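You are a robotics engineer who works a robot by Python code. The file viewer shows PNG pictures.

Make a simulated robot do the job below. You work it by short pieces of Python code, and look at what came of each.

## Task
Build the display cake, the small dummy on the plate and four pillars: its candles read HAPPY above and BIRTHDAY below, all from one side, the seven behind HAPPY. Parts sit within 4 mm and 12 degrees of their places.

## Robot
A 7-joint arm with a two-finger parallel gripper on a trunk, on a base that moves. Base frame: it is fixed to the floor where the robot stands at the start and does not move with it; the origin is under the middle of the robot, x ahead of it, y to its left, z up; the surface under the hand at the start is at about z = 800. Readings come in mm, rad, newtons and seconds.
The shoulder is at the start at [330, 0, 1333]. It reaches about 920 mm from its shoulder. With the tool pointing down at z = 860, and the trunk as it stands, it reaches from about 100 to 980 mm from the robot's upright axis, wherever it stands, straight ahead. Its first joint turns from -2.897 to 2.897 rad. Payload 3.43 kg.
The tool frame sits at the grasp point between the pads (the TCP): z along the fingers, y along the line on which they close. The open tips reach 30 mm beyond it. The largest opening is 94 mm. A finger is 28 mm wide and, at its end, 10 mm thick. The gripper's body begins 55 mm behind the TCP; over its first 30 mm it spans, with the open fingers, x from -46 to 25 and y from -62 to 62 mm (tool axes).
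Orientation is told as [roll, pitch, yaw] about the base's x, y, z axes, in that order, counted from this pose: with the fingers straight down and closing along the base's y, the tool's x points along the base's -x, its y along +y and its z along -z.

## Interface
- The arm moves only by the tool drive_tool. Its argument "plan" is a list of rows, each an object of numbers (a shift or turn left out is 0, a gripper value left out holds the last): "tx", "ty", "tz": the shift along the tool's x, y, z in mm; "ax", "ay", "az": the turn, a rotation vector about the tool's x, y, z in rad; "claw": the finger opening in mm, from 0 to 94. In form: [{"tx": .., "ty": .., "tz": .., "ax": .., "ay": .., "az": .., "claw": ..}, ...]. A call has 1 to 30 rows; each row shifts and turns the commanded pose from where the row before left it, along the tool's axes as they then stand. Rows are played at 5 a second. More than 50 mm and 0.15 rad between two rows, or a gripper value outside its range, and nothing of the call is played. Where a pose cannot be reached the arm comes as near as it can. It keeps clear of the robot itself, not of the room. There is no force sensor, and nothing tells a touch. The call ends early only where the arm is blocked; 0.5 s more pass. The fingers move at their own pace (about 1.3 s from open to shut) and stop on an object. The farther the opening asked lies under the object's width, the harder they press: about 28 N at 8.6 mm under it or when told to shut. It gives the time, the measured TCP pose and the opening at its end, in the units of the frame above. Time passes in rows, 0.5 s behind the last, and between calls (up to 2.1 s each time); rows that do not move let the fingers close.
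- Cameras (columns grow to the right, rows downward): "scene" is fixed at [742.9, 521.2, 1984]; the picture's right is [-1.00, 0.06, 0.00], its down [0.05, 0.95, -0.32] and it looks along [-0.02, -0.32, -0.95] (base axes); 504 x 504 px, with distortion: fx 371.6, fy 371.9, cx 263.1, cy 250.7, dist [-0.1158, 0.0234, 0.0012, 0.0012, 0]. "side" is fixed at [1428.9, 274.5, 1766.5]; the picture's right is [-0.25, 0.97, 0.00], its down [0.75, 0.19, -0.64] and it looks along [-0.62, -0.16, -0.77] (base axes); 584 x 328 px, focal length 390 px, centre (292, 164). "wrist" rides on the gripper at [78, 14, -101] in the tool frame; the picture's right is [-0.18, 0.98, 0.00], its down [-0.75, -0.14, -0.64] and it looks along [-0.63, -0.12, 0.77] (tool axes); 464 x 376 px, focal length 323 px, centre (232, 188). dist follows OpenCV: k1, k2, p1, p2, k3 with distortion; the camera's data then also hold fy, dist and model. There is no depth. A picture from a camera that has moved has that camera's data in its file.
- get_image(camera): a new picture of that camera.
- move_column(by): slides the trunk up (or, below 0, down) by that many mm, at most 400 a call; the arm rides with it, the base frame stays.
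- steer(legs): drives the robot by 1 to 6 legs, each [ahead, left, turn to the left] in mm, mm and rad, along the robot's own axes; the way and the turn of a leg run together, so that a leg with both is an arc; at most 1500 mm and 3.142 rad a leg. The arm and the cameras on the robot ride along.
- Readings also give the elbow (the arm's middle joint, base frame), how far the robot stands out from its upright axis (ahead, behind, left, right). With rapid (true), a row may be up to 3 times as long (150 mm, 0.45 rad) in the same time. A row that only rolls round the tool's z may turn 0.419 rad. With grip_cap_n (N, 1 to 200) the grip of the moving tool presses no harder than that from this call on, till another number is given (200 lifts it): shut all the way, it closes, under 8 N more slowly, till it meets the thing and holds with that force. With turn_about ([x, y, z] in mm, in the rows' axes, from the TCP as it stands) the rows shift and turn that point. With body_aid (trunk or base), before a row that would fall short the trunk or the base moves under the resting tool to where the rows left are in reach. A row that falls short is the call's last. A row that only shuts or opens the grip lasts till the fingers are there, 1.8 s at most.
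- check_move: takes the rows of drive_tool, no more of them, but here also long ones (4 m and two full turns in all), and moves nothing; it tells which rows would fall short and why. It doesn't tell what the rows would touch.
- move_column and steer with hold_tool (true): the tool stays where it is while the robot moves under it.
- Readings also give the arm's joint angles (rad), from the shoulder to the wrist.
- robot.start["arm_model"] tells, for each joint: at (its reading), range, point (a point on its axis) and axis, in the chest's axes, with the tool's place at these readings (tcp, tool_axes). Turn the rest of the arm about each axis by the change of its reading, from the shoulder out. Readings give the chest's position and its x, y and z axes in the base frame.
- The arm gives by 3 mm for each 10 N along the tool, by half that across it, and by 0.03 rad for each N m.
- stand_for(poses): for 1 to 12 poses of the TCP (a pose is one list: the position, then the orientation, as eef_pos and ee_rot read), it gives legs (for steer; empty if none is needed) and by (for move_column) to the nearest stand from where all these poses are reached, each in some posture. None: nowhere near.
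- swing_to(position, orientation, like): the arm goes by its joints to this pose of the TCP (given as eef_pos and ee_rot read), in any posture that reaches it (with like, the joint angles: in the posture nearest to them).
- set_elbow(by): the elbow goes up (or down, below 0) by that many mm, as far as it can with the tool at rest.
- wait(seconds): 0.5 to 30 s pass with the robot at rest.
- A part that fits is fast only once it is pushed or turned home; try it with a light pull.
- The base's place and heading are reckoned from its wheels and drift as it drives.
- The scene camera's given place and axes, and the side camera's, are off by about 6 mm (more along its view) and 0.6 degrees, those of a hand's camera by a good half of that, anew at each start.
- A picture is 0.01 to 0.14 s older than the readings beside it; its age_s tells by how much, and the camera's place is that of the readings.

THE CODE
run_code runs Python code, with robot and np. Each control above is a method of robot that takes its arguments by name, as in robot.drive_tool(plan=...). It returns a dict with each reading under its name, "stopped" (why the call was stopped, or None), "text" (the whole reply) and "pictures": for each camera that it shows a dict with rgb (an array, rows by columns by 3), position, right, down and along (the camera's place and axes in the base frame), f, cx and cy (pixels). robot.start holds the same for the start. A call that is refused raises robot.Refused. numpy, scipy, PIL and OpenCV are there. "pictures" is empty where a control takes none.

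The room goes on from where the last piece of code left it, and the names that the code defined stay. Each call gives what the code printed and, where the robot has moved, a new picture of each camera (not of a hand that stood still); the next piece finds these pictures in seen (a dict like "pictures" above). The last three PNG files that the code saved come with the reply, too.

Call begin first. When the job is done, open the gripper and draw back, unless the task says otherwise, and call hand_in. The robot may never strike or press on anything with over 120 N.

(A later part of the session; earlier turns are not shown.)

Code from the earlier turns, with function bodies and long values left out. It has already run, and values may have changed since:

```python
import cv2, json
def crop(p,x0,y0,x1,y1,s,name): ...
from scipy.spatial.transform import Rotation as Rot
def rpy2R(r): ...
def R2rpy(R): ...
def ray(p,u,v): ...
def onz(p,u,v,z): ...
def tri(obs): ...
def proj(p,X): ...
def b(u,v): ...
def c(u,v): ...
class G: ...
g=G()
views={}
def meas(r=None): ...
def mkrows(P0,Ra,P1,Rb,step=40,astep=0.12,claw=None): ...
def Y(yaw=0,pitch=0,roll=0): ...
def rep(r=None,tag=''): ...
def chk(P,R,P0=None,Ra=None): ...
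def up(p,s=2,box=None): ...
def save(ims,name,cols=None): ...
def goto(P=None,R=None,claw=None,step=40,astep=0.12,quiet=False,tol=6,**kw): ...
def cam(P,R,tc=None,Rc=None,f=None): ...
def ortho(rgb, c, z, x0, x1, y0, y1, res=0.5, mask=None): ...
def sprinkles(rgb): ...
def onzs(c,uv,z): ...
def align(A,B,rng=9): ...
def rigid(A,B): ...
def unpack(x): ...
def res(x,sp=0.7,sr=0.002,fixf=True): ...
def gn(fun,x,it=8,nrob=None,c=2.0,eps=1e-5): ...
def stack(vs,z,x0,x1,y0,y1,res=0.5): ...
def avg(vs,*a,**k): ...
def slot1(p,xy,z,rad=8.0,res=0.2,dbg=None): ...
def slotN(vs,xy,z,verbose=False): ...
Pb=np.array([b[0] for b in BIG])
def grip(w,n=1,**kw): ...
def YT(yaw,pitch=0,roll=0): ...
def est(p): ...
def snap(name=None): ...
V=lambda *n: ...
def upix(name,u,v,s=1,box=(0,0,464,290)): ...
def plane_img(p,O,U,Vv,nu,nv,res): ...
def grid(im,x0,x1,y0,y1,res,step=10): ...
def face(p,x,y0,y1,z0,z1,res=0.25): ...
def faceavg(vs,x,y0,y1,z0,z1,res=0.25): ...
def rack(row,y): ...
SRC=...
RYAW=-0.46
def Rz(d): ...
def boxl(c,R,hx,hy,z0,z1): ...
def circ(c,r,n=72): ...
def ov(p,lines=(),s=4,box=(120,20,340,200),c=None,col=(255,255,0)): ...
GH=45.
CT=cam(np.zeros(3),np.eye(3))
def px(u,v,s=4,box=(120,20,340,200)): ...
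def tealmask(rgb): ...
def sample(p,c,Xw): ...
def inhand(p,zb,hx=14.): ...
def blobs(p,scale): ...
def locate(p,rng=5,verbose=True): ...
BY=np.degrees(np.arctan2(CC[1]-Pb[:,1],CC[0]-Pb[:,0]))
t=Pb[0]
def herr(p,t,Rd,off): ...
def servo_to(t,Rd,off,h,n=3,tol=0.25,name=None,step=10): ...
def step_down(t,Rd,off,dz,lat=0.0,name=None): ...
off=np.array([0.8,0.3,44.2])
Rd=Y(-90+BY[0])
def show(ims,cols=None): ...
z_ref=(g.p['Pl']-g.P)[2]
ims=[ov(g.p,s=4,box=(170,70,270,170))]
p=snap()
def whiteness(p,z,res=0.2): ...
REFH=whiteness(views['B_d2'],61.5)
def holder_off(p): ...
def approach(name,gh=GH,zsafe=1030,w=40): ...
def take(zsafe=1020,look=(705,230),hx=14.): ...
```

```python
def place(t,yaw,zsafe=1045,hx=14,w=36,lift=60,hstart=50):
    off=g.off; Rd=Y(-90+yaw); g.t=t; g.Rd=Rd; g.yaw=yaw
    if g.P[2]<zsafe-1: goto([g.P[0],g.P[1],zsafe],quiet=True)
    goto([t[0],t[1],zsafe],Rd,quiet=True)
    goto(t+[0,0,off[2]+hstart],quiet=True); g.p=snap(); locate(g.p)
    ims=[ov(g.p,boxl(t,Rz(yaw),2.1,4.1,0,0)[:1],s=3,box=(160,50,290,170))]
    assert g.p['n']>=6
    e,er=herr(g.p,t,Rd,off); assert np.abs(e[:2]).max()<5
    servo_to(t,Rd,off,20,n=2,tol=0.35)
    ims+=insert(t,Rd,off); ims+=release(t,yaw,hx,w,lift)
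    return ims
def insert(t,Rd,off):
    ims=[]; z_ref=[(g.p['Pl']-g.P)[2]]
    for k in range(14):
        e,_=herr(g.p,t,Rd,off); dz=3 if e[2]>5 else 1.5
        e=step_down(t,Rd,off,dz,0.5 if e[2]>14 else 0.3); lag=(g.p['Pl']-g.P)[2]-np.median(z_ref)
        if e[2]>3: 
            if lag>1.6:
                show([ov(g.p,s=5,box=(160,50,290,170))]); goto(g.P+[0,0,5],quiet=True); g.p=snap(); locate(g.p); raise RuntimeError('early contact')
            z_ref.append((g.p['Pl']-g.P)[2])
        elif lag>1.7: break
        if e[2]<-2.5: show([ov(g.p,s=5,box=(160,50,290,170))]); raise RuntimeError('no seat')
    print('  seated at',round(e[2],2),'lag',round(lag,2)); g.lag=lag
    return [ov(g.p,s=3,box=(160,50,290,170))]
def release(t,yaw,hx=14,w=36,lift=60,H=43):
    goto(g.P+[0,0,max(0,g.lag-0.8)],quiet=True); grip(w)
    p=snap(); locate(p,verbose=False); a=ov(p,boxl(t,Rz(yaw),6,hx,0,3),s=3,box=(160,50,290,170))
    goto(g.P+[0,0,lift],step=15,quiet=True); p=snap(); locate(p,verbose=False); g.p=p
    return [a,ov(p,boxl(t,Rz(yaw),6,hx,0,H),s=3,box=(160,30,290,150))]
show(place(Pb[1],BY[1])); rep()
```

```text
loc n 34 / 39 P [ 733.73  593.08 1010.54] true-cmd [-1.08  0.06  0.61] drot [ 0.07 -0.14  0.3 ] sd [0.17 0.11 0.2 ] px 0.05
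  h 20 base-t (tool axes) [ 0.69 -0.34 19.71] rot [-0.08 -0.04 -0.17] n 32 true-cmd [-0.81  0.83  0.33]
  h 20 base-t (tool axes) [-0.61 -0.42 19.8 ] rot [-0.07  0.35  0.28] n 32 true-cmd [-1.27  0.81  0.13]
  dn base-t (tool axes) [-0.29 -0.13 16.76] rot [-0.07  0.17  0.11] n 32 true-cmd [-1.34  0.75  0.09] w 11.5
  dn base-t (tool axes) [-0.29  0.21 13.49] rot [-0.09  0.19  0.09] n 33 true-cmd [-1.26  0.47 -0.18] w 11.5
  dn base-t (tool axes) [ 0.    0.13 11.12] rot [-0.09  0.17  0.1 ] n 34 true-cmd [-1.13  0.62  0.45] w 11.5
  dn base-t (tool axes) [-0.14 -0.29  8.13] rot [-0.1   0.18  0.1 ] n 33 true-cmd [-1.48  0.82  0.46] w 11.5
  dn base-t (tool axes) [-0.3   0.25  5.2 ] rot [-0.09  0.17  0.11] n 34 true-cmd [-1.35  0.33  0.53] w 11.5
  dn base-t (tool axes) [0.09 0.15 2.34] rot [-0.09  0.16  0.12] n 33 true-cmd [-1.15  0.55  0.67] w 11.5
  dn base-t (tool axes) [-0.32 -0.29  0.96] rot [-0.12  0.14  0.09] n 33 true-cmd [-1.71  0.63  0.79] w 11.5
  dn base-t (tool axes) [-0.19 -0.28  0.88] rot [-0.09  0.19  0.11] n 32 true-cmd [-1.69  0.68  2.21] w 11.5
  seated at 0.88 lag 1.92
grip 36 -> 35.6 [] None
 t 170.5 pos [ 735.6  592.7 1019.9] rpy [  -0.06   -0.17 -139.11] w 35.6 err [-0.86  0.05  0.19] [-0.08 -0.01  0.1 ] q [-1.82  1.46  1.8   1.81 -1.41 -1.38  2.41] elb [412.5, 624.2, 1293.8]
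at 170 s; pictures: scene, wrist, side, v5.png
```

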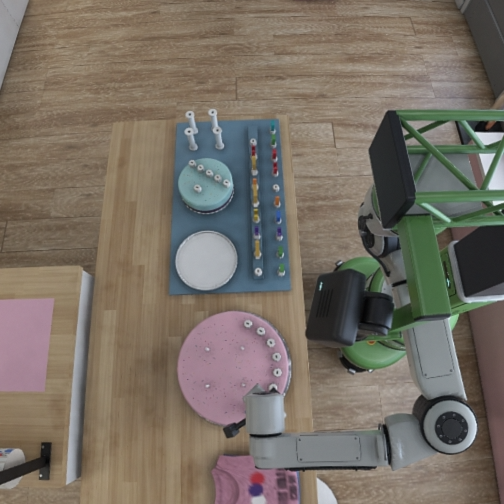

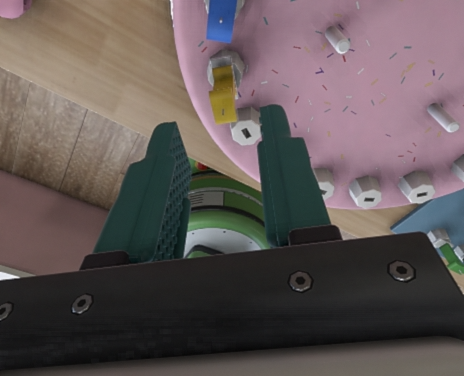

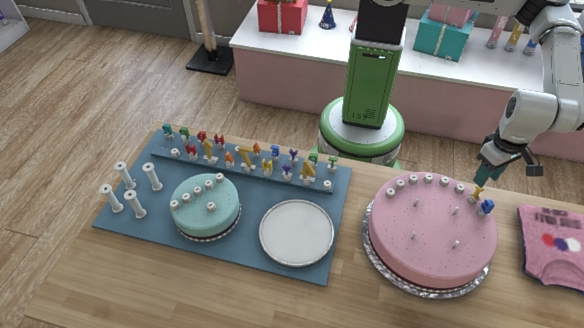

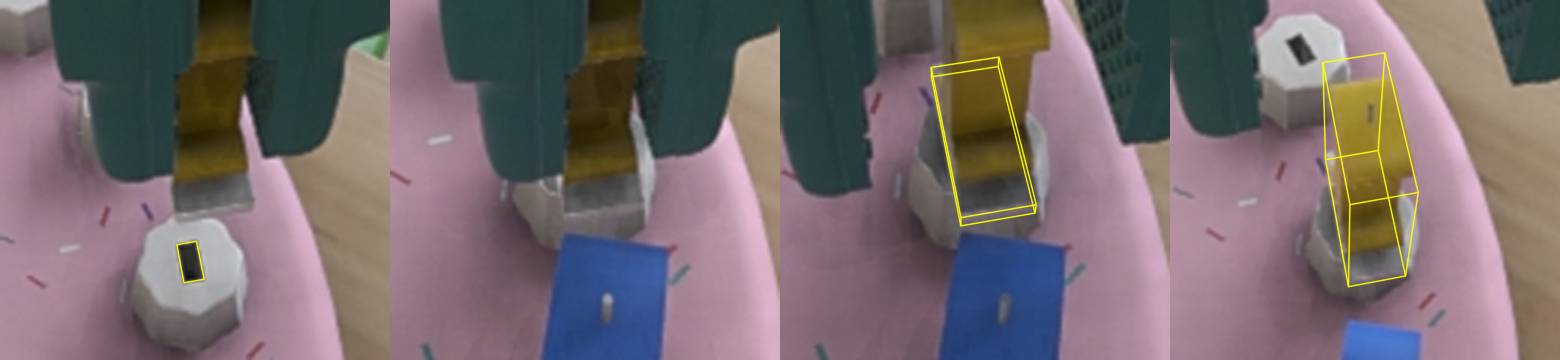

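```python
def servo_to(t,Rd,off,h,n=3,tol=0.25,name=None,step=10):
    for i in range(n):
        p=g.p; e,er=herr(p,t,Rd,off); e=e-[0,0,h]
        if i>0 and np.abs(e[:2]).max()<tol and abs(e[2])<1.0: break
        Rn=Rot.from_rotvec(-er*0.7).as_matrix()@g.R if np.linalg.norm(er)>0.007 else g.R
        if i>0: e=e*0.6
        goto(g.P-e+(g.R-Rn)@off,Rn,quiet=True,step=step); g.p=snap(name); locate(g.p,verbose=False)
        e,er=herr(g.p,t,Rd,off); print('  h',h,'base-t (tool axes)',Rd.T@e*[1,1,-1],'rot',np.degrees(er),'n',g.p['n'],'true-cmd',g.p['Pl']-g.P)
goto([g.P[0],g.P[1],1050],quiet=True); goto([760,480,1050],Y(-90),quiet=True)
r=robot.steer(legs=[[0,-150,0]],hold_tool=True); g.last=r; print(r['text'])
r=robot.wait(seconds=0.5); g.last=r; g.P,g.R=meas()
goto([760,480,1045],Y(-90)); p=snap(); locate(p)
g.bias=p['Pl']-g.P
show([approach('R')]); rep()
```

```text
time_s: 176.7
eef_pos: [756.6, 480.3, 1050.1]
ee_rot: [0.0, 0.001, -1.565]
width: 35.6
joint angles: [-1.782, 1.456, 1.672, 1.682, -1.442, -1.484, 1.655]
elbow: [429.4, 478.9, 1288.5]
trunk travel left (down, up): [-531.0, 79.0]
robot x, y, heading: [142.0, 114.5, 0.003]
stands out: [666.0, 450.0, 475.0, 347.0]
chest position: [471.0, 111.4, 1335.4]
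chest axes: [[1.0, -0.0004, -0.0001], [0.0004, 1.0, -0.0004], [0.0001, 0.0004, 1.0]]
 t 177.8 pos [ 761.6  481.1 1044.4] rpy [  0.     0.06 -90.18] w 35.6 err [ 1.6  1.1 -0.6] [ 0.06 -0.   -0.18] q [-1.77  1.45  1.68  1.67 -1.44 -1.48  1.67] elb [434.4, 477.1, 1285.8] 
  loc n 54 / 62 P [ 761.39  481.99 1044.53] true-cmd [ 1.39  1.99 -0.47] drot [ 0.12  0.02 -0.15] sd [0.16 0.16 0.14] px 0.06
  holder off [ 0.4 -1.3] 0.002 dz 0.2 rpy [  0.     0.17 -90.24]
  holder off [1.2 0.7] 0.004 dz -0.27 rpy [  0.11   0.06 -90.24]
  holder off [-0.8  0.3] 0.001 dz 0.0 rpy [  0.     0.06 -90.24]
 t 186.9 pos [ 648.4 -357.1  872.4] rpy [  0.11   0.06 -90.24] w 40.4 err [ 0.17 -0.12  0.09] [ 0.06 -0.11  0.22] q [ 0.4   1.04  1.61  1.33 -1.06 -1.42 -0.21] elb [748.1, -50.9, 1146.5]
at 187 s; pictures: scene, wrist, side, v6.png
```

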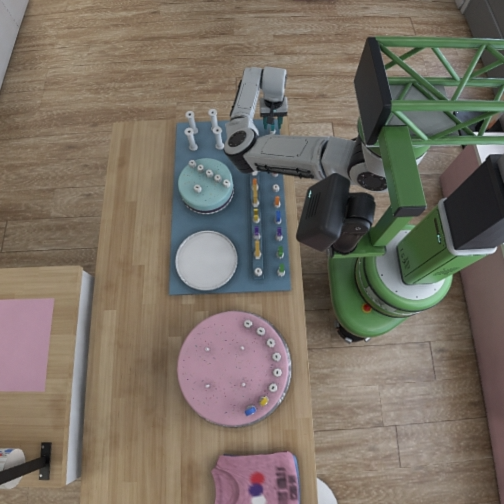

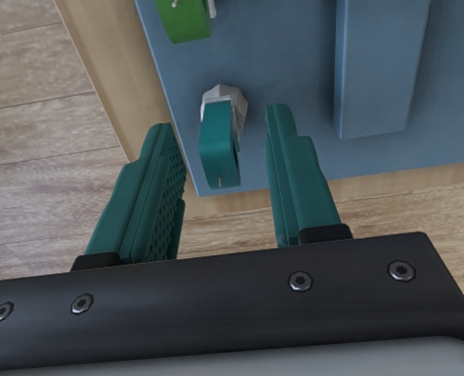

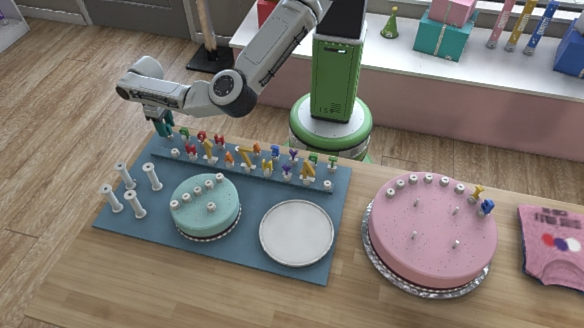

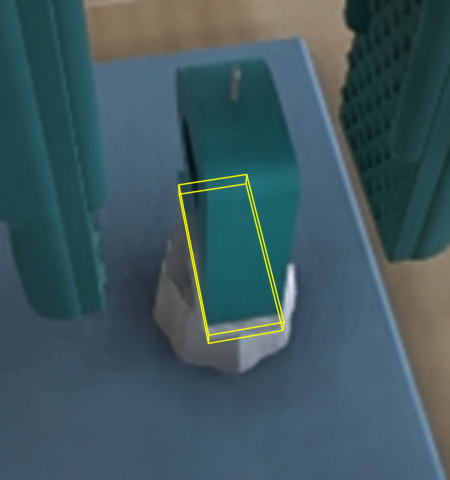

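```python
def take(zsafe=1020,look=(705,230),hx=14.):
    s=SRC[g.name]; grip(0); g.zs.append(meas()[0][2]-g.P[2]); zb=g.P[2]+np.mean(g.zs)-s[2]+1.0
    assert 9<g.last['width']<18
    a=ov(snap(g.name+'_c'),s=3,box=(160,50,290,170))
    goto(g.P+[0,0,21],step=4,quiet=True); goto([g.P[0],g.P[1],zsafe],quiet=True)
    goto([look[0],look[1],zsafe],quiet=True); p=snap(g.name+'_air'); o,raw,wd=inhand(p,zb,hx); o[0]-=0.2
    print('  inhand',o,'edges',raw[0],'width',round(wd,2),'grip',g.last['width']); g.off=o
    g.ok=(np.ptp(raw[0])<0.5) and abs(wd-12.6)<0.8 and np.abs(o[:2]).max()<1.8
    return [a,ov(p,boxl(o,np.eye(3),hx,6,-3,0),c=CT,s=3,box=(160,50,290,170))]
ims=take()
if g.ok: ims+=place(Pb[2],BY[2])
show(ims,3); rep()
```

```text
grip 0 -> 15.0 [] None
  inhand [ 1.3   0.33 45.85] edges [15.5  15.5  15.5  15.55 15.55] width 12.65 grip 11.8
  loc n 36 / 40 P [ 709.84  561.16 1008.39] true-cmd [ 2.5   1.56 -2.18] drot [0.11 0.17 0.32] sd [0.16 0.11 0.22] px 0.05
  h 20 base-t (tool axes) [ 0.02 -0.88 21.68] rot [0.2  0.18 0.33] n 33 true-cmd [ 1.75  1.94 -0.5 ]
  h 20 base-t (tool axes) [-0.09 -0.56 20.18] rot [ 0.11 -0.31 -0.19] n 32 true-cmd [ 1.23  1.93 -1.  ]
  dn base-t (tool axes) [ 0.15 -0.71 17.86] rot [ 0.09 -0.3  -0.17] n 32 true-cmd [ 0.96  2.33 -0.32] w 11.8
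  dn base-t (tool axes) [-0.02 -0.26 14.77] rot [ 0.12 -0.28 -0.17] n 32 true-cmd [ 1.02  2.17 -0.41] w 11.8
  dn base-t (tool axes) [ 0.5   0.59 10.61] rot [-0.18  0.08 -0.16] n 32 true-cmd [ 2.19  2.5  -1.55] w 11.8
  dn base-t (tool axes) [ 0.49 -0.04  9.49] rot [-0.15 -0.04 -0.15] n 31 true-cmd [1.76 2.82 0.32] w 11.8
  dn base-t (tool axes) [0.44 0.16 5.95] rot [ 0.01  0.03 -0.14] n 32 true-cmd [ 2.03  2.68 -0.22] w 11.8
  dn base-t (tool axes) [0.49 0.02 3.3 ] rot [-0.1   0.02 -0.13] n 32 true-cmd [2.03 2.97 0.13] w 11.8
  dn base-t (tool axes) [0.46 0.12 2.37] rot [-0.06 -0.03 -0.11] n 31 true-cmd [2.14 3.   0.7 ] w 11.8
  dn base-t (tool axes) [0.41 0.19 2.28] rot [ 0.11 -0.08 -0.11] n 29 true-cmd [2.23 2.88 2.11] w 11.8
  seated at 2.28 lag 2.43
grip 36 -> 36.0 [] None
 t 208.4 pos [ 705.1  556.7 1021.8] rpy [   0.46   -0.23 -119.81] w 36.0 err [ 0.61  0.77 -0.57] [-0.29 -0.16  0.09] q [-1.88  1.48  1.79  1.51 -1.5  -1.35  2.44] elb [394.2, 473.2, 1300.7]
at 208 s; pictures: scene, wrist, side, v7.png
```

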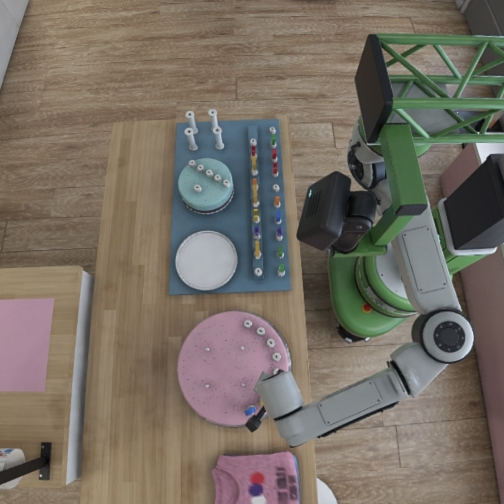

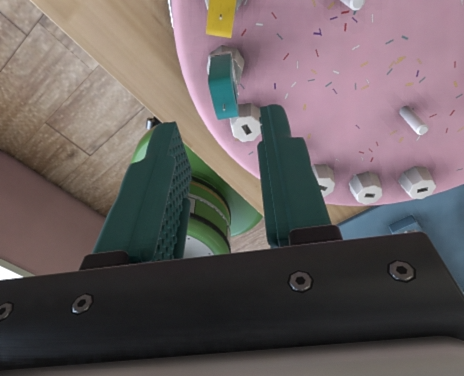

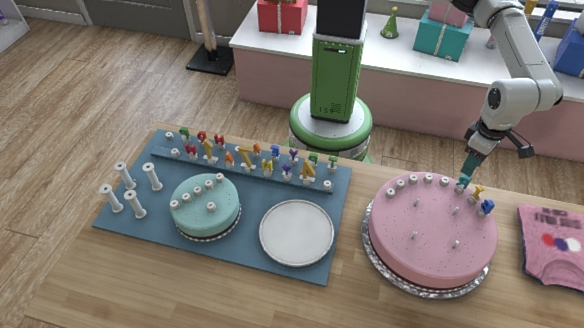

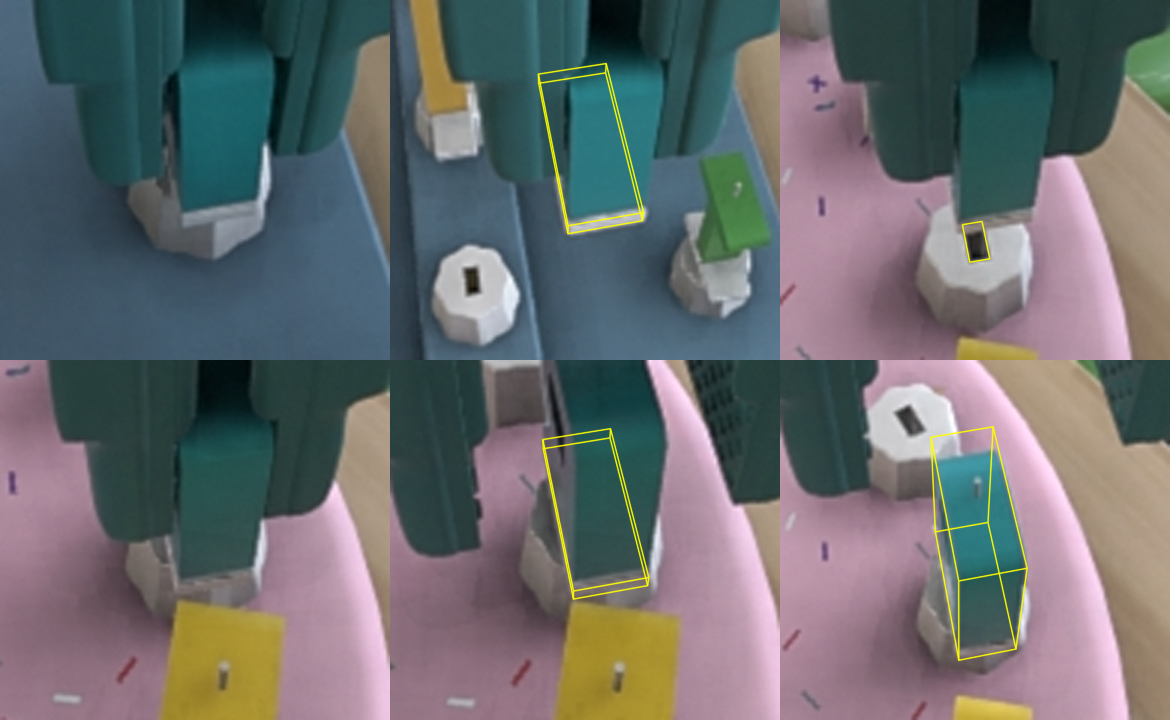

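```python
def fpx(u,v): return px(u,v,3,(60,60,400,270))
def ftri(L,sgn):
    obs=[]
    for w,u,v in L:
        c=dict(CT); c['position']=CT['position']-np.array([0,sgn*w/2,0]); obs.append((c,*fpx(u,v)))
    return tri(obs)
print('tip L',ftri([(94.2,213,522),(60.1,335,501),(30.1,441,484),(12.1,502,473)],1))
print('tip R',ftri([(94.2,860,413),(60.1,753,430),(30.1,656,447),(12.1,597,457)],-1))
print('rail R end',ftri([(94.2,892,305),(60.1,770,326),(30.1,655,342),(12.1,589,355)],-1))
print('rail R far end',ftri([(94.2,822,178),(60.1,711,195),(30.1,610,212),(12.1,548,222)],-1))
print('rail L end',ftri([(94.2,185,420),(60.1,326,395),(30.1,451,372)],1))
```

```text
tip L (array([13.57,  0.82, 28.59]), [0.03, 0.08, 0.09, 0.05])
tip R (array([13.32, -1.24, 28.92]), [0.05, 0.1, 0.03, 0.03])
rail R end (array([12.19,  1.73,  2.51]), [0.18, 0.16, 0.24, 0.24])
rail R far end (array([-10.78,   1.98,   2.42]), [0.47, 0.22, 0.24, 0.44])
rail L end (array([12.94, -1.82,  1.52]), [0.41, 0.22, 0.43])
at 208 s; pictures: none, as the robot has not moved
```

```python
GH=50.5
def holder_off(p,gh):
    Wm=whiteness(p,gh+16.5); T=REFH[45:125,25:195]
    r=cv2.matchTemplate(Wm,T,cv2.TM_SQDIFF); i,j=np.unravel_index(r.argmin(),r.shape)
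    return np.array([(i-45)*.2+0.4,(j-25)*.2+0.3]),r.min()/T.size
def approach(name,gh=GH,zsafe=1040,w=40):
    s=SRC[name]; Rg=Y(-90+RYAW); g.name=name
    if g.P[2]<zsafe-1: goto([g.P[0],g.P[1],zsafe],quiet=True)
    goto([s[0],s[1],zsafe],Rg,claw=w,quiet=True)
    goto(s+[0,0,gh+50]-g.bias,quiet=True); zs=[meas()[0][2]-g.P[2]]
    goto(s+[0,0,gh]-g.bias,step=15,quiet=True); zs.append(meas()[0][2]-g.P[2])
    for k in range(4):
        p=snap(name+'_d'); o,q=holder_off(p,gh); dz=s[2]+gh-0.6-(g.P[2]+np.mean(zs)); print('  holder off',o,round(q,3),'dz',round(dz,2),'rpy',np.degrees(g.last['ee_rot']))
        if q>0.08: raise RuntimeError('holder not seen')
        if (abs(o[0])<1.1 and abs(o[1])<0.55 and abs(dz)<1) or k==3: break
        d=(Rg@np.r_[o,0]+[0,0,dz])*(1 if k==0 else 0.6); g.bias-=d; goto(g.P+d,quiet=True); zs.append(meas()[0][2]-g.P[2])
    g.zs=zs
    return ov(p,boxl(np.array([0,0,gh]),np.eye(3),22 if name=='S7' else 14,6,-3,0),c=CT,s=3,box=(160,50,290,170))
def do(name,i):
    ims=[approach(name)]; ims+=take()
    if g.ok: ims+=place(Pb[i],BY[i])
    else: print('NOT OK')
    show(ims,4); rep()
do('T',3)
```

```text
holder off [-1.8  0.7] 0.002 dz -0.7 rpy [  0.23   0.17 -90.64]
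  holder off [ 0.  -0.5] 0.002 dz 0.07 rpy [  0.23   0.06 -90.64]
grip 0 -> 11.0 [] None
  inhand [-0.1  -0.4  50.73] edges [14.1  14.1  14.15 14.1  14.15] width 12.5 grip 11.0
  loc n 37 / 42 P [ 694.1   521.77 1015.39] true-cmd [ 1.32  2.73 -0.43] drot [0.04 0.16 0.16] sd [0.15 0.12 0.21] px 0.04
  h 20 base-t (tool axes) [ 0.78  0.67 19.98] rot [0.06 0.17 0.17] n 31 true-cmd [ 2.13  3.36 -0.45]
  h 20 base-t (tool axes) [-0.33 -0.05 19.59] rot [0.04 0.11 0.14] n 29 true-cmd [ 1.64  2.81 -0.85]
  dn base-t (tool axes) [-0.03  0.08 16.7 ] rot [0.02 0.15 0.17] n 29 true-cmd [ 1.81  2.94 -0.75] w 11.0
  dn base-t (tool axes) [-0.06 -0.7  13.67] rot [0.06 0.1  0.17] n 30 true-cmd [ 1.03  2.99 -0.77] w 11.0
  dn base-t (tool axes) [-0.33 -0.41 10.67] rot [-0.08  0.16  0.16] n 32 true-cmd [ 1.11  2.81 -0.77] w 11.0
  dn base-t (tool axes) [-0.33 -0.28  7.94] rot [-0.01  0.18  0.16] n 30 true-cmd [ 1.12  2.65 -0.5 ] w 11.0
  dn base-t (tool axes) [-0.4  -0.31  4.99] rot [-0.04  0.14  0.17] n 29 true-cmd [ 0.94  2.53 -0.45] w 11.0
  dn base-t (tool axes) [-0.41 -0.28  3.42] rot [-0.03  0.16  0.17] n 31 true-cmd [ 0.87  2.41 -0.52] w 11.0
  dn base-t (tool axes) [-0.37 -0.26  1.54] rot [-0.01  0.37  0.18] n 31 true-cmd [ 0.99  2.32 -0.9 ] w 11.0
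  dn base-t (tool axes) [-0.41 -0.27  0.18] rot [-0.03  0.23  0.16] n 31 true-cmd [ 0.75  2.21 -0.76] w 11.0
  dn base-t (tool axes) [-0.36 -0.25 -0.69] rot [-0.02  0.24  0.14] n 32 true-cmd [ 0.67  2.13 -0.13] w 11.0
  dn base-t (tool axes) [-0.36 -0.23 -0.79] rot [-0.2   0.21  0.09] n 32 true-cmd [0.58 2.19 1.27] w 11.0
  seated at -0.79 lag 2.02
grip 36 -> 36.2 [] None
 t 235.1 pos [ 693.5  518.4 1024. ] rpy [   0.11    0.29 -100.32] w 36.2 err [ 1.    1.66 -0.98] [ 0.26 -0.16 -0.02] q [-1.94  1.46  1.74  1.68 -1.44 -1.41  1.99] elb [372.4, 467.8, 1285.3]
at 235 s; pictures: scene, wrist, side, v8.png
```

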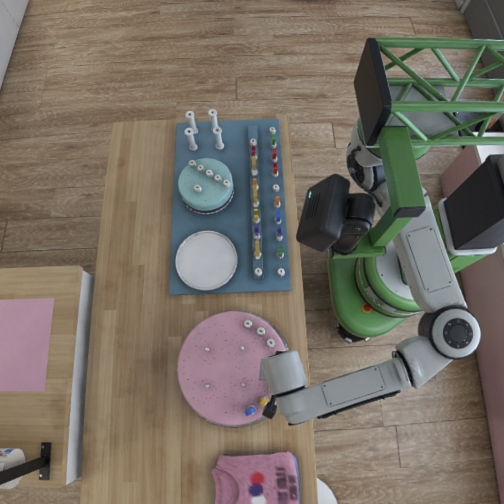

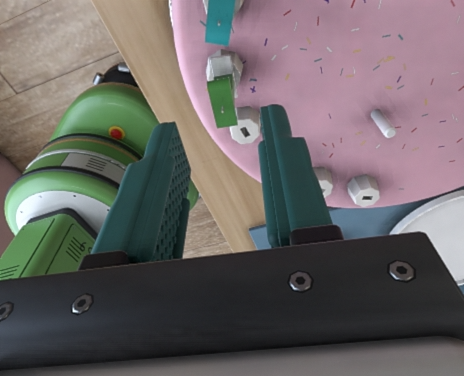

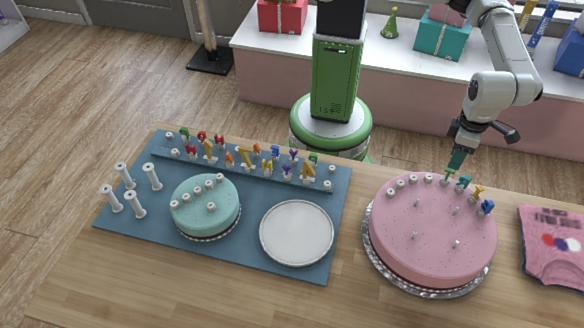

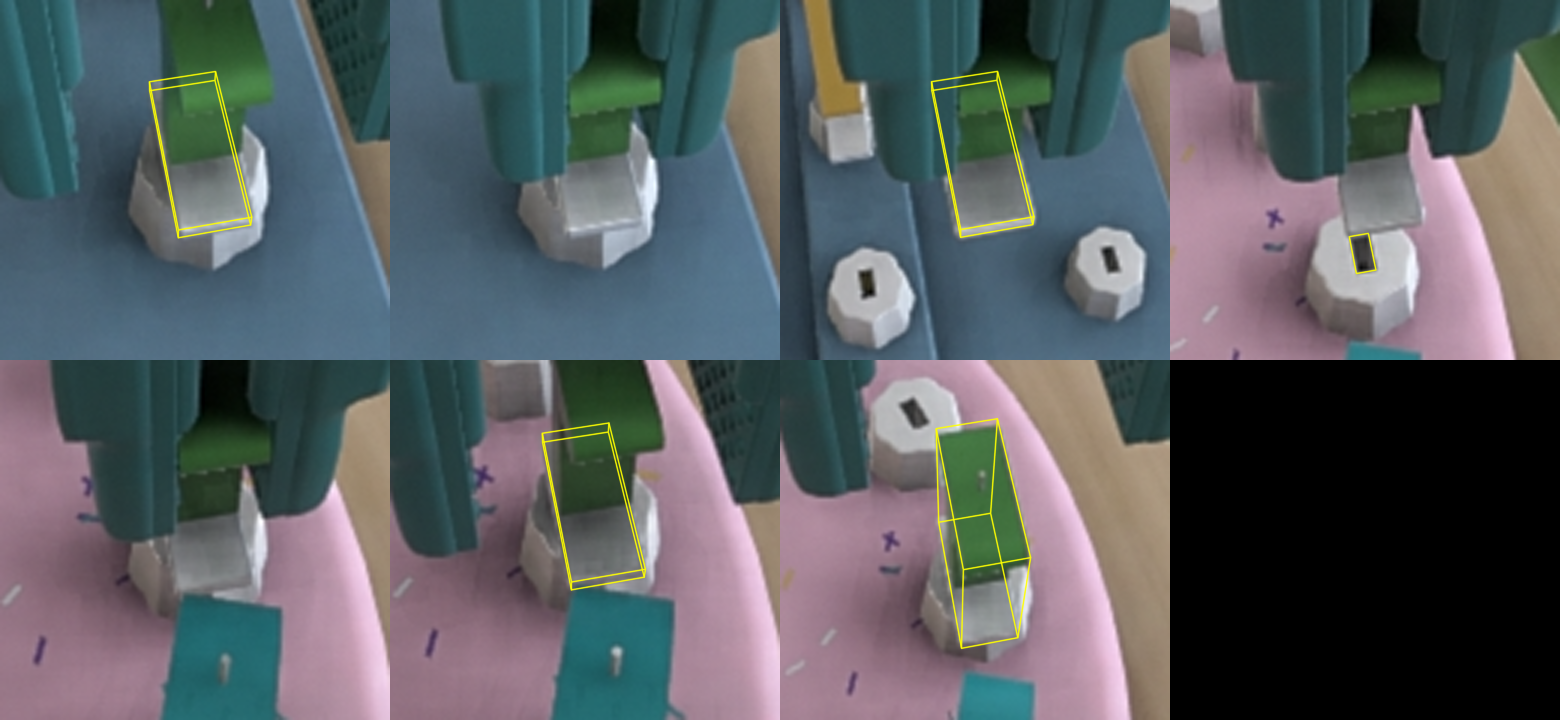

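```python
do('H1',4)
```

```text
holder off [ 1.  -1.7] 0.003 dz 0.5 rpy [ -0.17  -0.11 -90.47]
  holder off [-0.2  0.3] 0.001 dz 0.53 rpy [ -0.17  -0.11 -90.58]
grip 0 -> 11.3 [] None
  inhand [ 0.1  -0.22 50.38] edges [14.3  14.3  14.3  14.35 14.35] width 12.45 grip 11.3
  loc n 37 / 39 P [ 693.25  477.87 1013.8 ] true-cmd [ 1.09  2.14 -1.37] drot [ 0.12 -0.09 -0.19] sd [0.14 0.14 0.23] px 0.04
  h 20 base-t (tool axes) [ 0.86 -0.01 20.44] rot [ 0.09 -0.03 -0.19] n 34 true-cmd [ 1.    3.01 -0.93]
  h 20 base-t (tool axes) [ 0.49  0.04 20.08] rot [ 0.11 -0.04 -0.19] n 33 true-cmd [ 1.01  3.15 -1.02]
  dn base-t (tool axes) [-0.08  0.17 17.15] rot [ 0.13 -0.05 -0.17] n 33 true-cmd [ 1.2   2.84 -0.95] w 11.3
  dn base-t (tool axes) [-0.53 -0.64 14.14] rot [ 0.1  -0.05 -0.17] n 31 true-cmd [ 0.57  2.26 -0.97] w 11.3
  dn base-t (tool axes) [-0.17 -0.21 10.94] rot [ 0.09 -0.01 -0.17] n 32 true-cmd [ 0.7   2.39 -1.16] w 11.3
  dn base-t (tool axes) [0.05 0.04 7.72] rot [ 0.07 -0.02 -0.16] n 32 true-cmd [ 0.84  2.6  -1.38] w 11.3
  dn base-t (tool axes) [ 0.04 -0.54  5.02] rot [ 0.1  -0.03 -0.18] n 31 true-cmd [ 0.27  2.49 -1.09] w 11.3
  dn base-t (tool axes) [0.13 0.04 2.22] rot [ 0.09  0.09 -0.18] n 31 true-cmd [ 0.77  2.66 -0.89] w 11.3
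  dn base-t (tool axes) [0.15 0.04 0.86] rot [ 0.06 -0.02 -0.17] n 32 true-cmd [ 0.68  2.75 -0.74] w 11.3
  dn base-t (tool axes) [0.16 0.02 0.86] rot [ 0.11 -0.05 -0.15] n 31 true-cmd [0.63 2.76 0.76] w 11.3
  seated at 0.86 lag 1.81
grip 36 -> 36.6 [] None
 t 263.5 pos [ 691.8  474.5 1023.5] rpy [ -0.06   0.   -80.9 ] w 36.6 err [ 0.09  1.53 -2.79] [-0.01  0.06 -0.05] q [-1.93  1.55  1.83  1.82 -1.49 -1.33  1.51] elb [371.0, 472.5, 1313.2]
at 264 s; pictures: scene, wrist, side, v9.png
```

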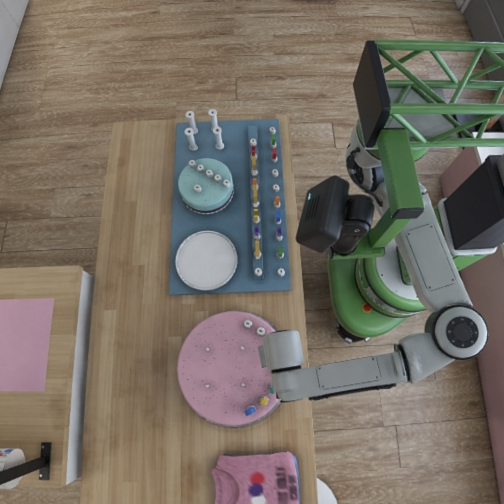

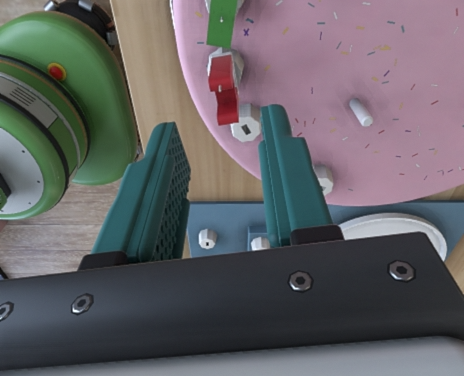

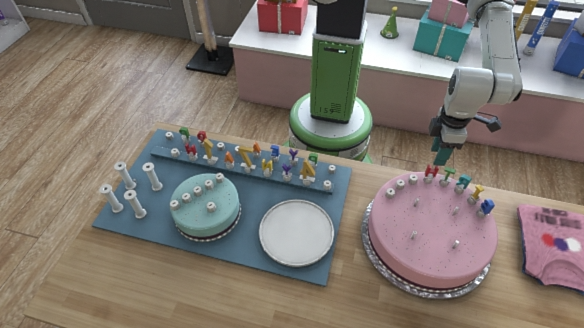

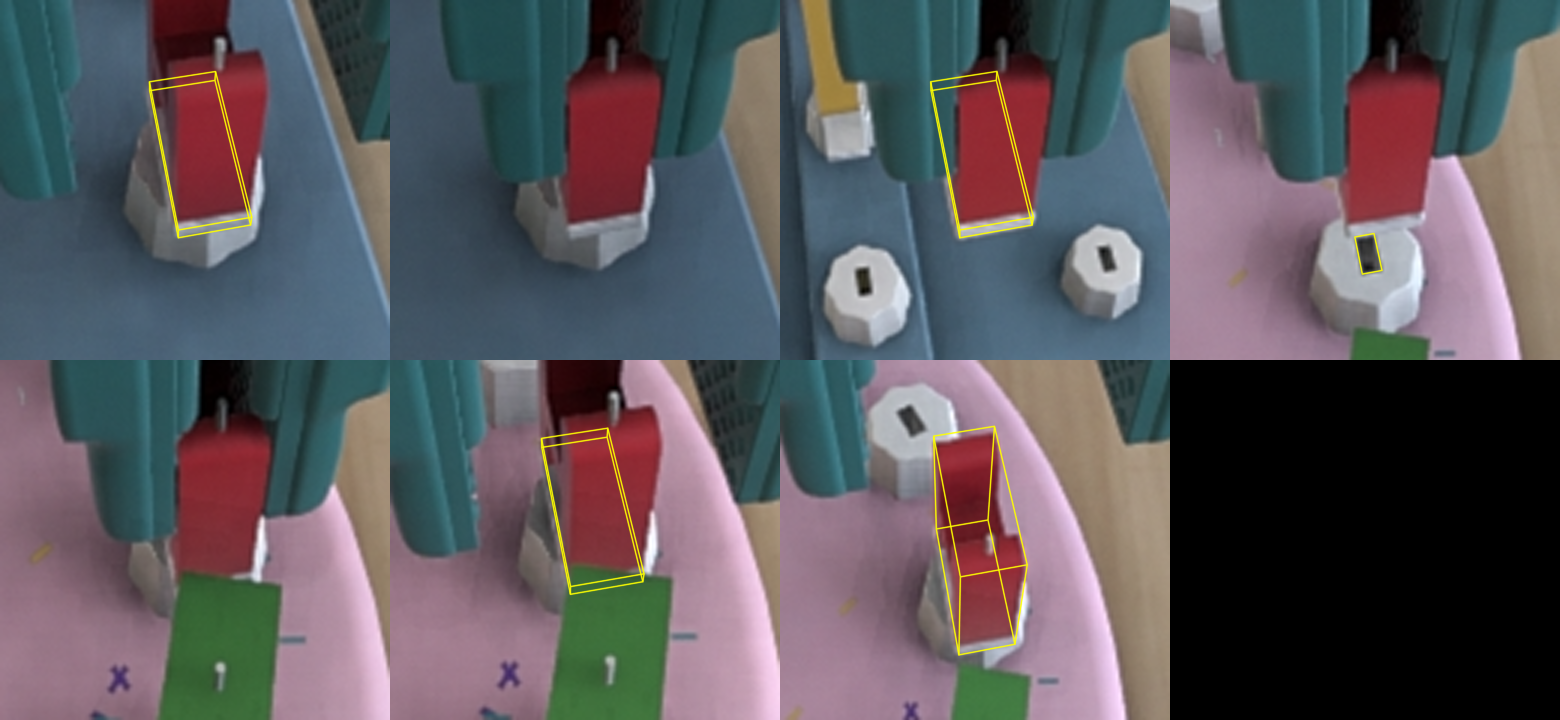

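```python
do('D',5)
```

```text
holder off [-0.8  0.5] 0.002 dz 1.2 rpy [  0.17  -0.06 -90.07]
  holder off [ 0.6 -0.3] 0.002 dz 0.0 rpy [  0.17  -0.06 -90.07]
grip 0 -> 11.7 [] None
  inhand [ 0.25 -0.3  50.8 ] edges [14.45 14.45 14.45 14.5  14.5 ] width 12.6 grip 11.6
  loc n 39 / 44 P [ 706.46  436.18 1013.41] true-cmd [ 0.28  1.35 -2.26] drot [-0.14  0.15  0.06] sd [0.11 0.16 0.22] px 0.04
  h 20 base-t (tool axes) [-0.16  1.26 20.88] rot [-0.1   0.15  0.04] n 36 true-cmd [ 1.45  1.78 -1.38]
  h 20 base-t (tool axes) [ 0.15  0.6  20.25] rot [-0.08  0.13  0.07] n 36 true-cmd [ 1.42  1.99 -1.48]
  dn base-t (tool axes) [ 0.58  0.66 17.11] rot [-0.12  0.12  0.05] n 34 true-cmd [ 1.49  2.64 -1.62] w 11.6
  dn base-t (tool axes) [ 0.65 -0.36 14.14] rot [-0.15  0.16  0.06] n 32 true-cmd [ 0.75  2.65 -1.59] w 11.6
  dn base-t (tool axes) [-0.01 -0.08 11.33] rot [-0.28  0.11  0.03] n 30 true-cmd [ 0.95  2.52 -1.4 ] w 11.6
  dn base-t (tool axes) [-0.07  0.07  8.35] rot [-0.18  0.15  0.06] n 31 true-cmd [ 1.12  2.45 -1.38] w 11.6
  dn base-t (tool axes) [-0.09  0.12  5.38] rot [-0.18  0.19  0.04] n 30 true-cmd [ 1.24  2.45 -1.35] w 11.6
  dn base-t (tool axes) [-0.08  0.07  2.65] rot [-0.17  0.22  0.04] n 29 true-cmd [ 1.26  2.41 -1.08] w 11.6
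  dn base-t (tool axes) [-0.08  0.07  1.05] rot [-0.17  0.2   0.03] n 30 true-cmd [ 1.27  2.4  -1.18] w 11.6
  dn base-t (tool axes) [-0.1   0.04 -0.06] rot [-0.16  0.22  0.06] n 29 true-cmd [ 1.31  2.34 -0.79] w 11.6
  dn base-t (tool axes) [-0.1   0.04 -0.09] rot [-0.12  0.2   0.05] n 30 true-cmd [1.31 2.29 0.67] w 11.6
  seated at -0.09 lag 2.12
grip 36 -> 35.5 [] None
 t 292.4 pos [ 706.3  433.9 1025.3] rpy [ -0.34  -0.06 -61.48] w 35.5 err [ 0.79  1.4  -0.92] [-0.21  0.27 -0.04] q [-1.9   1.5   1.8   1.91 -1.43 -1.38  1.04] elb [389.5, 471.6, 1298.2]
at 292 s; pictures: scene, wrist, side, v10.png
```

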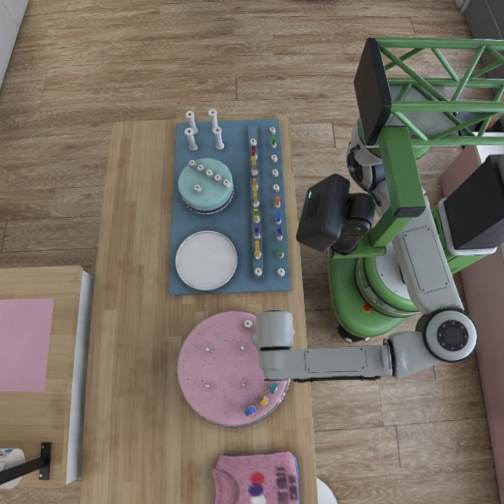

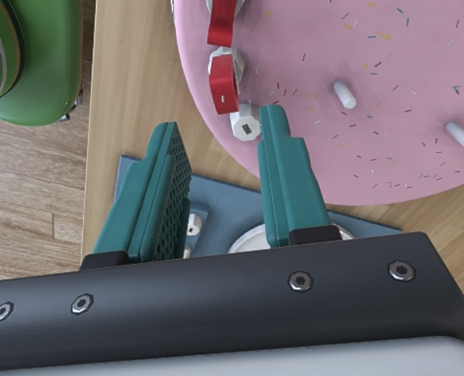

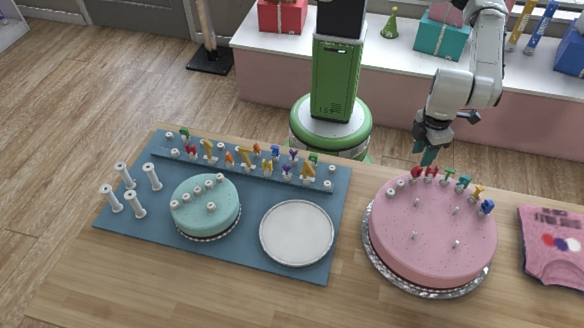

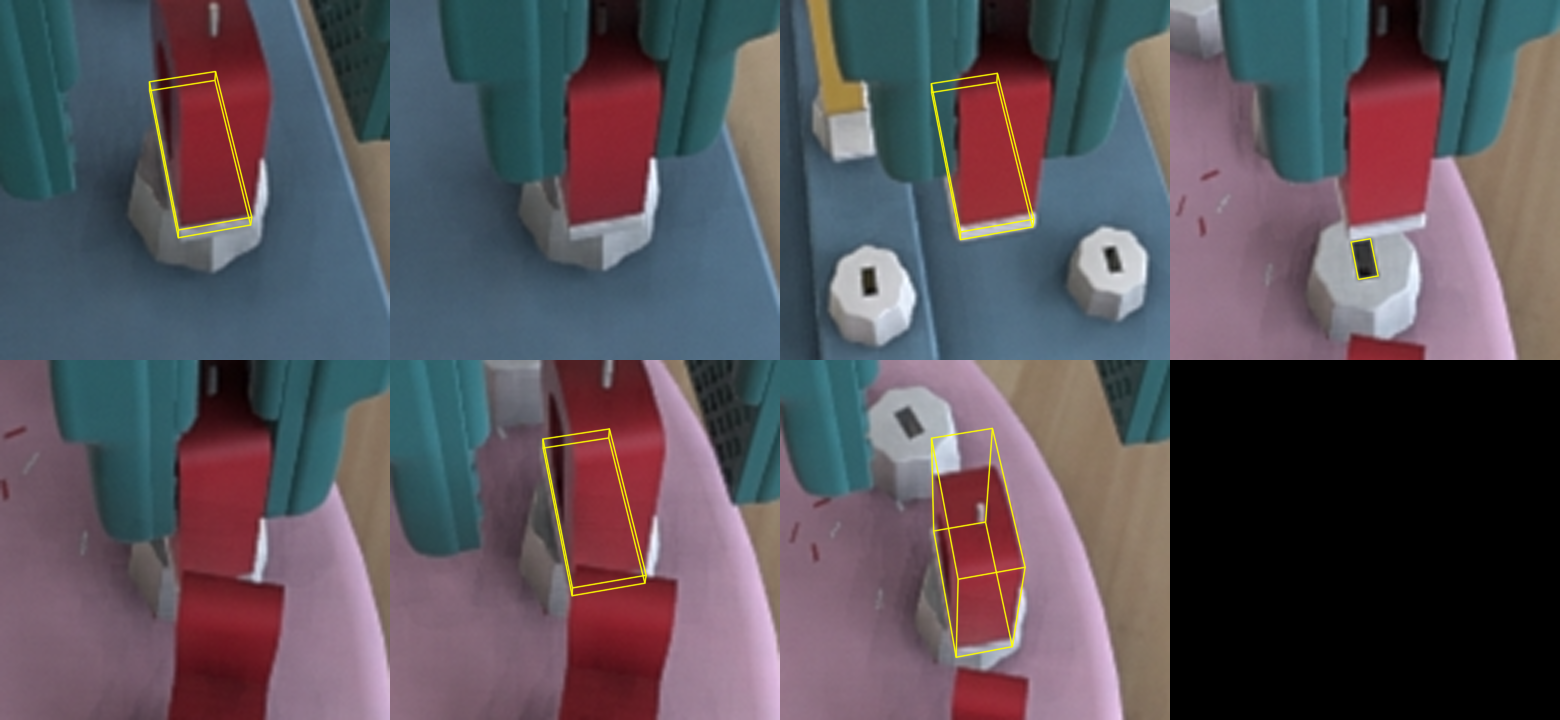

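```python
def do(name,i,gh=GH):
    ims=[approach(name,gh)]; ims+=take()
    if g.ok: ims+=place(Pb[i],BY[i])
    else: print('NOT OK')
    show(ims,4); rep()
do('A1',6,45)
```

```text
holder off [-0.2 -0.7] 0.002 dz 0.2 rpy [  0.     0.23 -90.47]
  holder off [-0.2 -0.5] 0.002 dz 0.1 rpy [  0.     0.23 -90.47]
grip 0 -> 11.6 [] None
  inhand [ 0.   -0.27 45.52] edges [14.2  14.2  14.2  14.25 14.25] width 12.35 grip 11.6
  loc n 46 / 49 P [ 734.19  403.88 1007.6 ] true-cmd [ 1.26  2.96 -2.8 ] drot [ 0.03 -0.07  0.17] sd [0.08 0.14 0.19] px 0.04
  h 20 base-t (tool axes) [-0.24  0.15 20.23] rot [-0.03 -0.05  0.13] n 36 true-cmd [ 1.55  2.96 -2.57]
  dn base-t (tool axes) [-0.13  0.28 18.04] rot [-0.02 -0.03  0.14] n 36 true-cmd [ 1.71  3.1  -1.76] w 11.6
  dn base-t (tool axes) [-0.32  0.56 14.16] rot [-0.01 -0.04  0.14] n 33 true-cmd [ 2.17  3.22 -2.64] w 11.6
  dn base-t (tool axes) [ 0.18  0.13 12.33] rot [-0.07 -0.09  0.11] n 32 true-cmd [ 1.78  3.39 -1.47] w 11.6
  dn base-t (tool axes) [-0.02 -0.05  9.14] rot [-0.06 -0.04  0.14] n 31 true-cmd [ 1.84  3.18 -1.66] w 11.6
  dn base-t (tool axes) [-0.04 -0.06  6.68] rot [-0.07  0.02  0.15] n 29 true-cmd [ 1.89  3.15 -1.12] w 11.6
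  dn base-t (tool axes) [-0.06 -0.06  2.8 ] rot [-0.08 -0.08  0.17] n 27 true-cmd [ 1.82  3.12 -2.  ] w 11.6
  dn base-t (tool axes) [-0.03 -0.05  1.36] rot [-0.08 -0.04  0.14] n 28 true-cmd [ 1.83  3.13 -1.95] w 11.6
  dn base-t (tool axes) [-0.05 -0.06  0.42] rot [-0.07 -0.03  0.16] n 28 true-cmd [ 1.85  3.08 -1.38] w 11.6
  dn base-t (tool axes) [-0.09 -0.05  0.33] rot [-0.1  -0.06  0.16] n 27 true-cmd [1.86 3.06 0.03] w 11.6
  seated at 0.33 lag 1.74
grip 36 -> 35.5 [] None
 t 319.6 pos [ 732.6  399.2 1019.4] rpy [ -0.06   0.   -42.  ] w 35.5 err [ 1.37  1.15 -2.24] [-0.04  0.04  0.05] q [-1.82  1.46  1.78  1.94 -1.39 -1.42  0.58] elb [414.7, 477.2, 1279.5]
at 320 s; pictures: scene, wrist, side, v11.png
```

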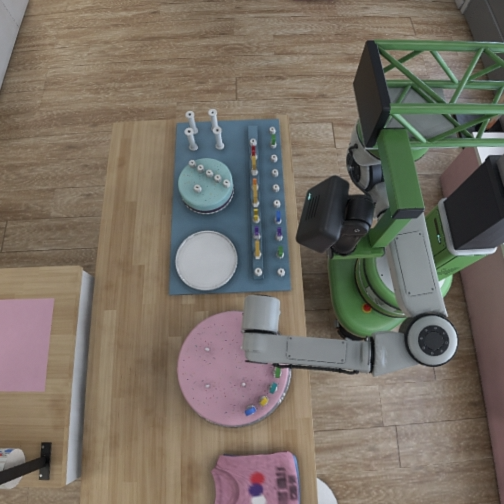

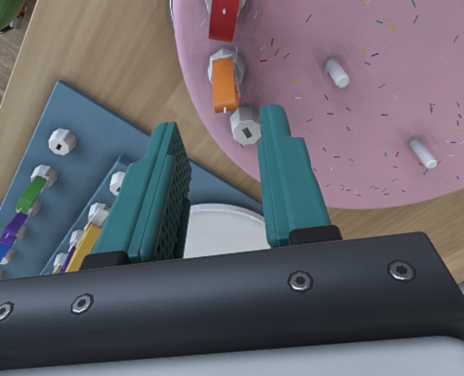

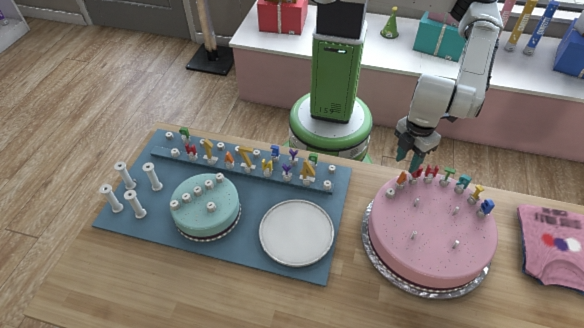

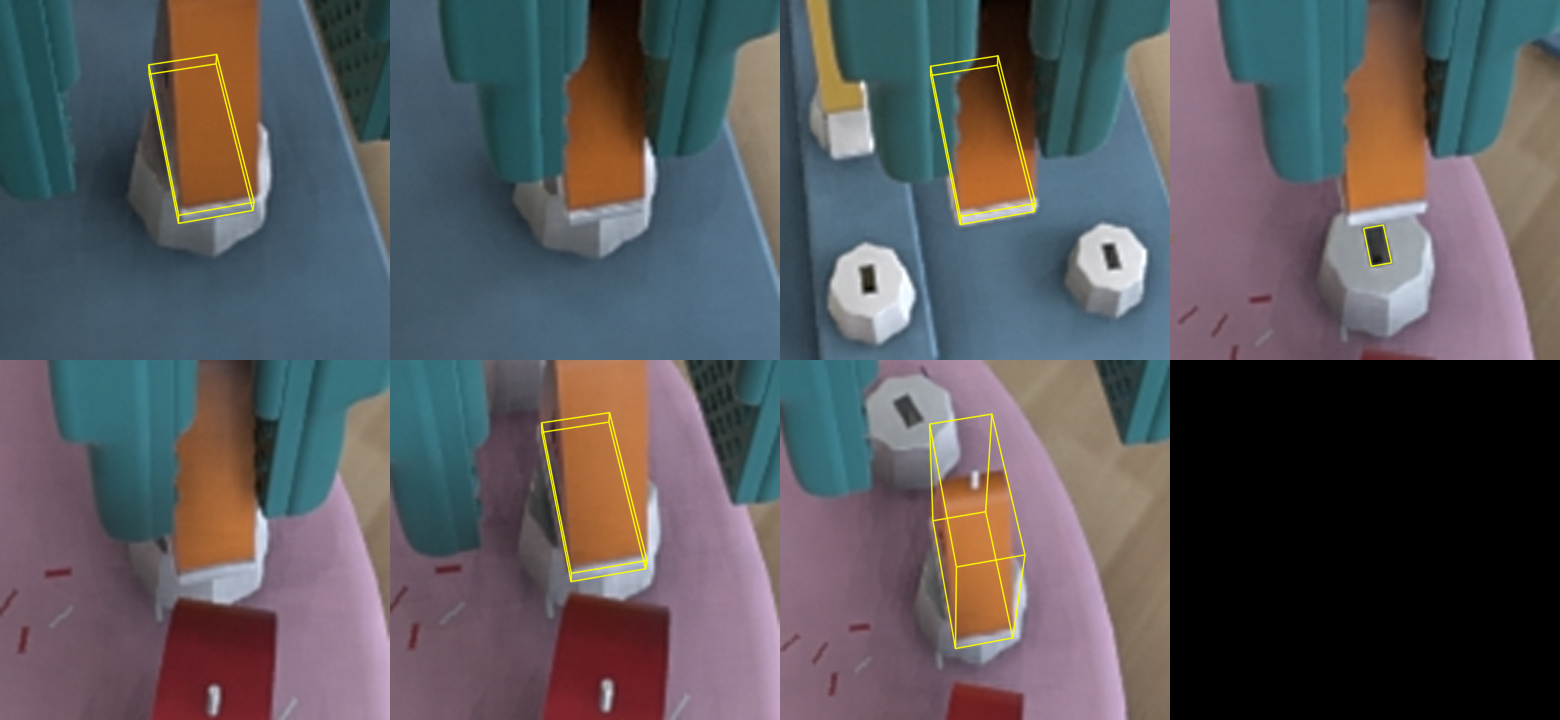

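```python
goto([g.P[0],g.P[1],1040],quiet=True); goto([700,250,1000],Y(-90),quiet=True)
chk([653,79,985],Y(-90))
ims=[approach('Y1',zsafe=985)]; ims+=take(zsafe=995)
if g.ok: ims+=place(Pb[7],BY[7])
show(ims,4); rep()
```

```text
every row is in reach
  holder off [-0.4  1.3] 0.002 dz 0.15 rpy [  0.29   0.23 -90.01]
  holder off [-0.2 -0.1] 0.002 dz -0.13 rpy [  0.29   0.23 -90.01]
grip 0 -> 11.5 [] None
  inhand [-0.3  -0.02 50.98] edges [13.9  13.9  13.9  13.95 13.95] width 13.15 grip 11.5
  loc n 47 / 52 P [ 771.51  381.46 1013.48] true-cmd [ 2.05  3.65 -2.36] drot [0.17 0.01 0.13] sd [0.09 0.14 0.18] px 0.03
  h 20 base-t (tool axes) [ 0.53 -1.23 19.39] rot [ 0.18 -0.01  0.1 ] n 46 true-cmd [ 1.07  2.7  -2.97]
  h 20 base-t (tool axes) [-0.43 -0.72 20.05] rot [ 0.14 -0.01  0.11] n 47 true-cmd [ 1.57  2.28 -2.68]
  dn base-t (tool axes) [-0.38  0.19 17.84] rot [ 0.15 -0.02  0.12] n 46 true-cmd [ 1.93  2.72 -1.89] w 11.5
  dn base-t (tool axes) [ 0.4   0.16 14.68] rot [ 0.16 -0.01  0.12] n 45 true-cmd [ 1.41  3.   -2.04] w 11.5
  dn base-t (tool axes) [-0.13 -0.18 11.47] rot [ 0.16 -0.01  0.13] n 44 true-cmd [ 1.62  2.64 -2.26] w 11.5
  dn base-t (tool axes) [-0.24  0.22  8.62] rot [0.15 0.02 0.11] n 42 true-cmd [ 1.92  2.91 -2.11] w 11.5
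  dn base-t (tool axes) [-0.41  0.25  5.91] rot [0.11 0.02 0.1 ] n 42 true-cmd [ 2.19  2.94 -1.82] w 11.5
  dn base-t (tool axes) [-0.2   0.24  3.22] rot [ 0.09 -0.    0.1 ] n 39 true-cmd [ 2.11  3.05 -1.5 ] w 11.5
  dn base-t (tool axes) [-0.22  0.23  1.44] rot [0.09 0.04 0.13] n 38 true-cmd [ 2.24  3.07 -1.79] w 11.5
  dn base-t (tool axes) [-0.27  0.27 -0.16] rot [ 0.12 -0.01  0.09] n 37 true-cmd [ 2.35  3.11 -1.88] w 11.5
  dn base-t (tool axes) [-0.21  0.23 -0.23] rot [ 0.11 -0.06  0.1 ] n 37 true-cmd [ 2.34  3.14 -0.46] w 11.5
  dn base-t (tool axes) [-0.23  0.24 -0.26] rot [0.14 0.04 0.11] n 36 true-cmd [2.54 3.16 1.02] w 11.5
  seated at -0.26 lag 3.06
grip 36 -> 36.5 [] None
 t 347.0 pos [ 766.9  376.6 1024.9] rpy [  0.11   0.11 -22.57] w 36.5 err [-0.1   1.8  -1.93] [0.15 0.06 0.06] q [-1.71  1.43  1.75  1.92 -1.38 -1.46  0.16] elb [456.3, 479.5, 1276.5]
at 347 s; pictures: scene, wrist, side, v12.png
```

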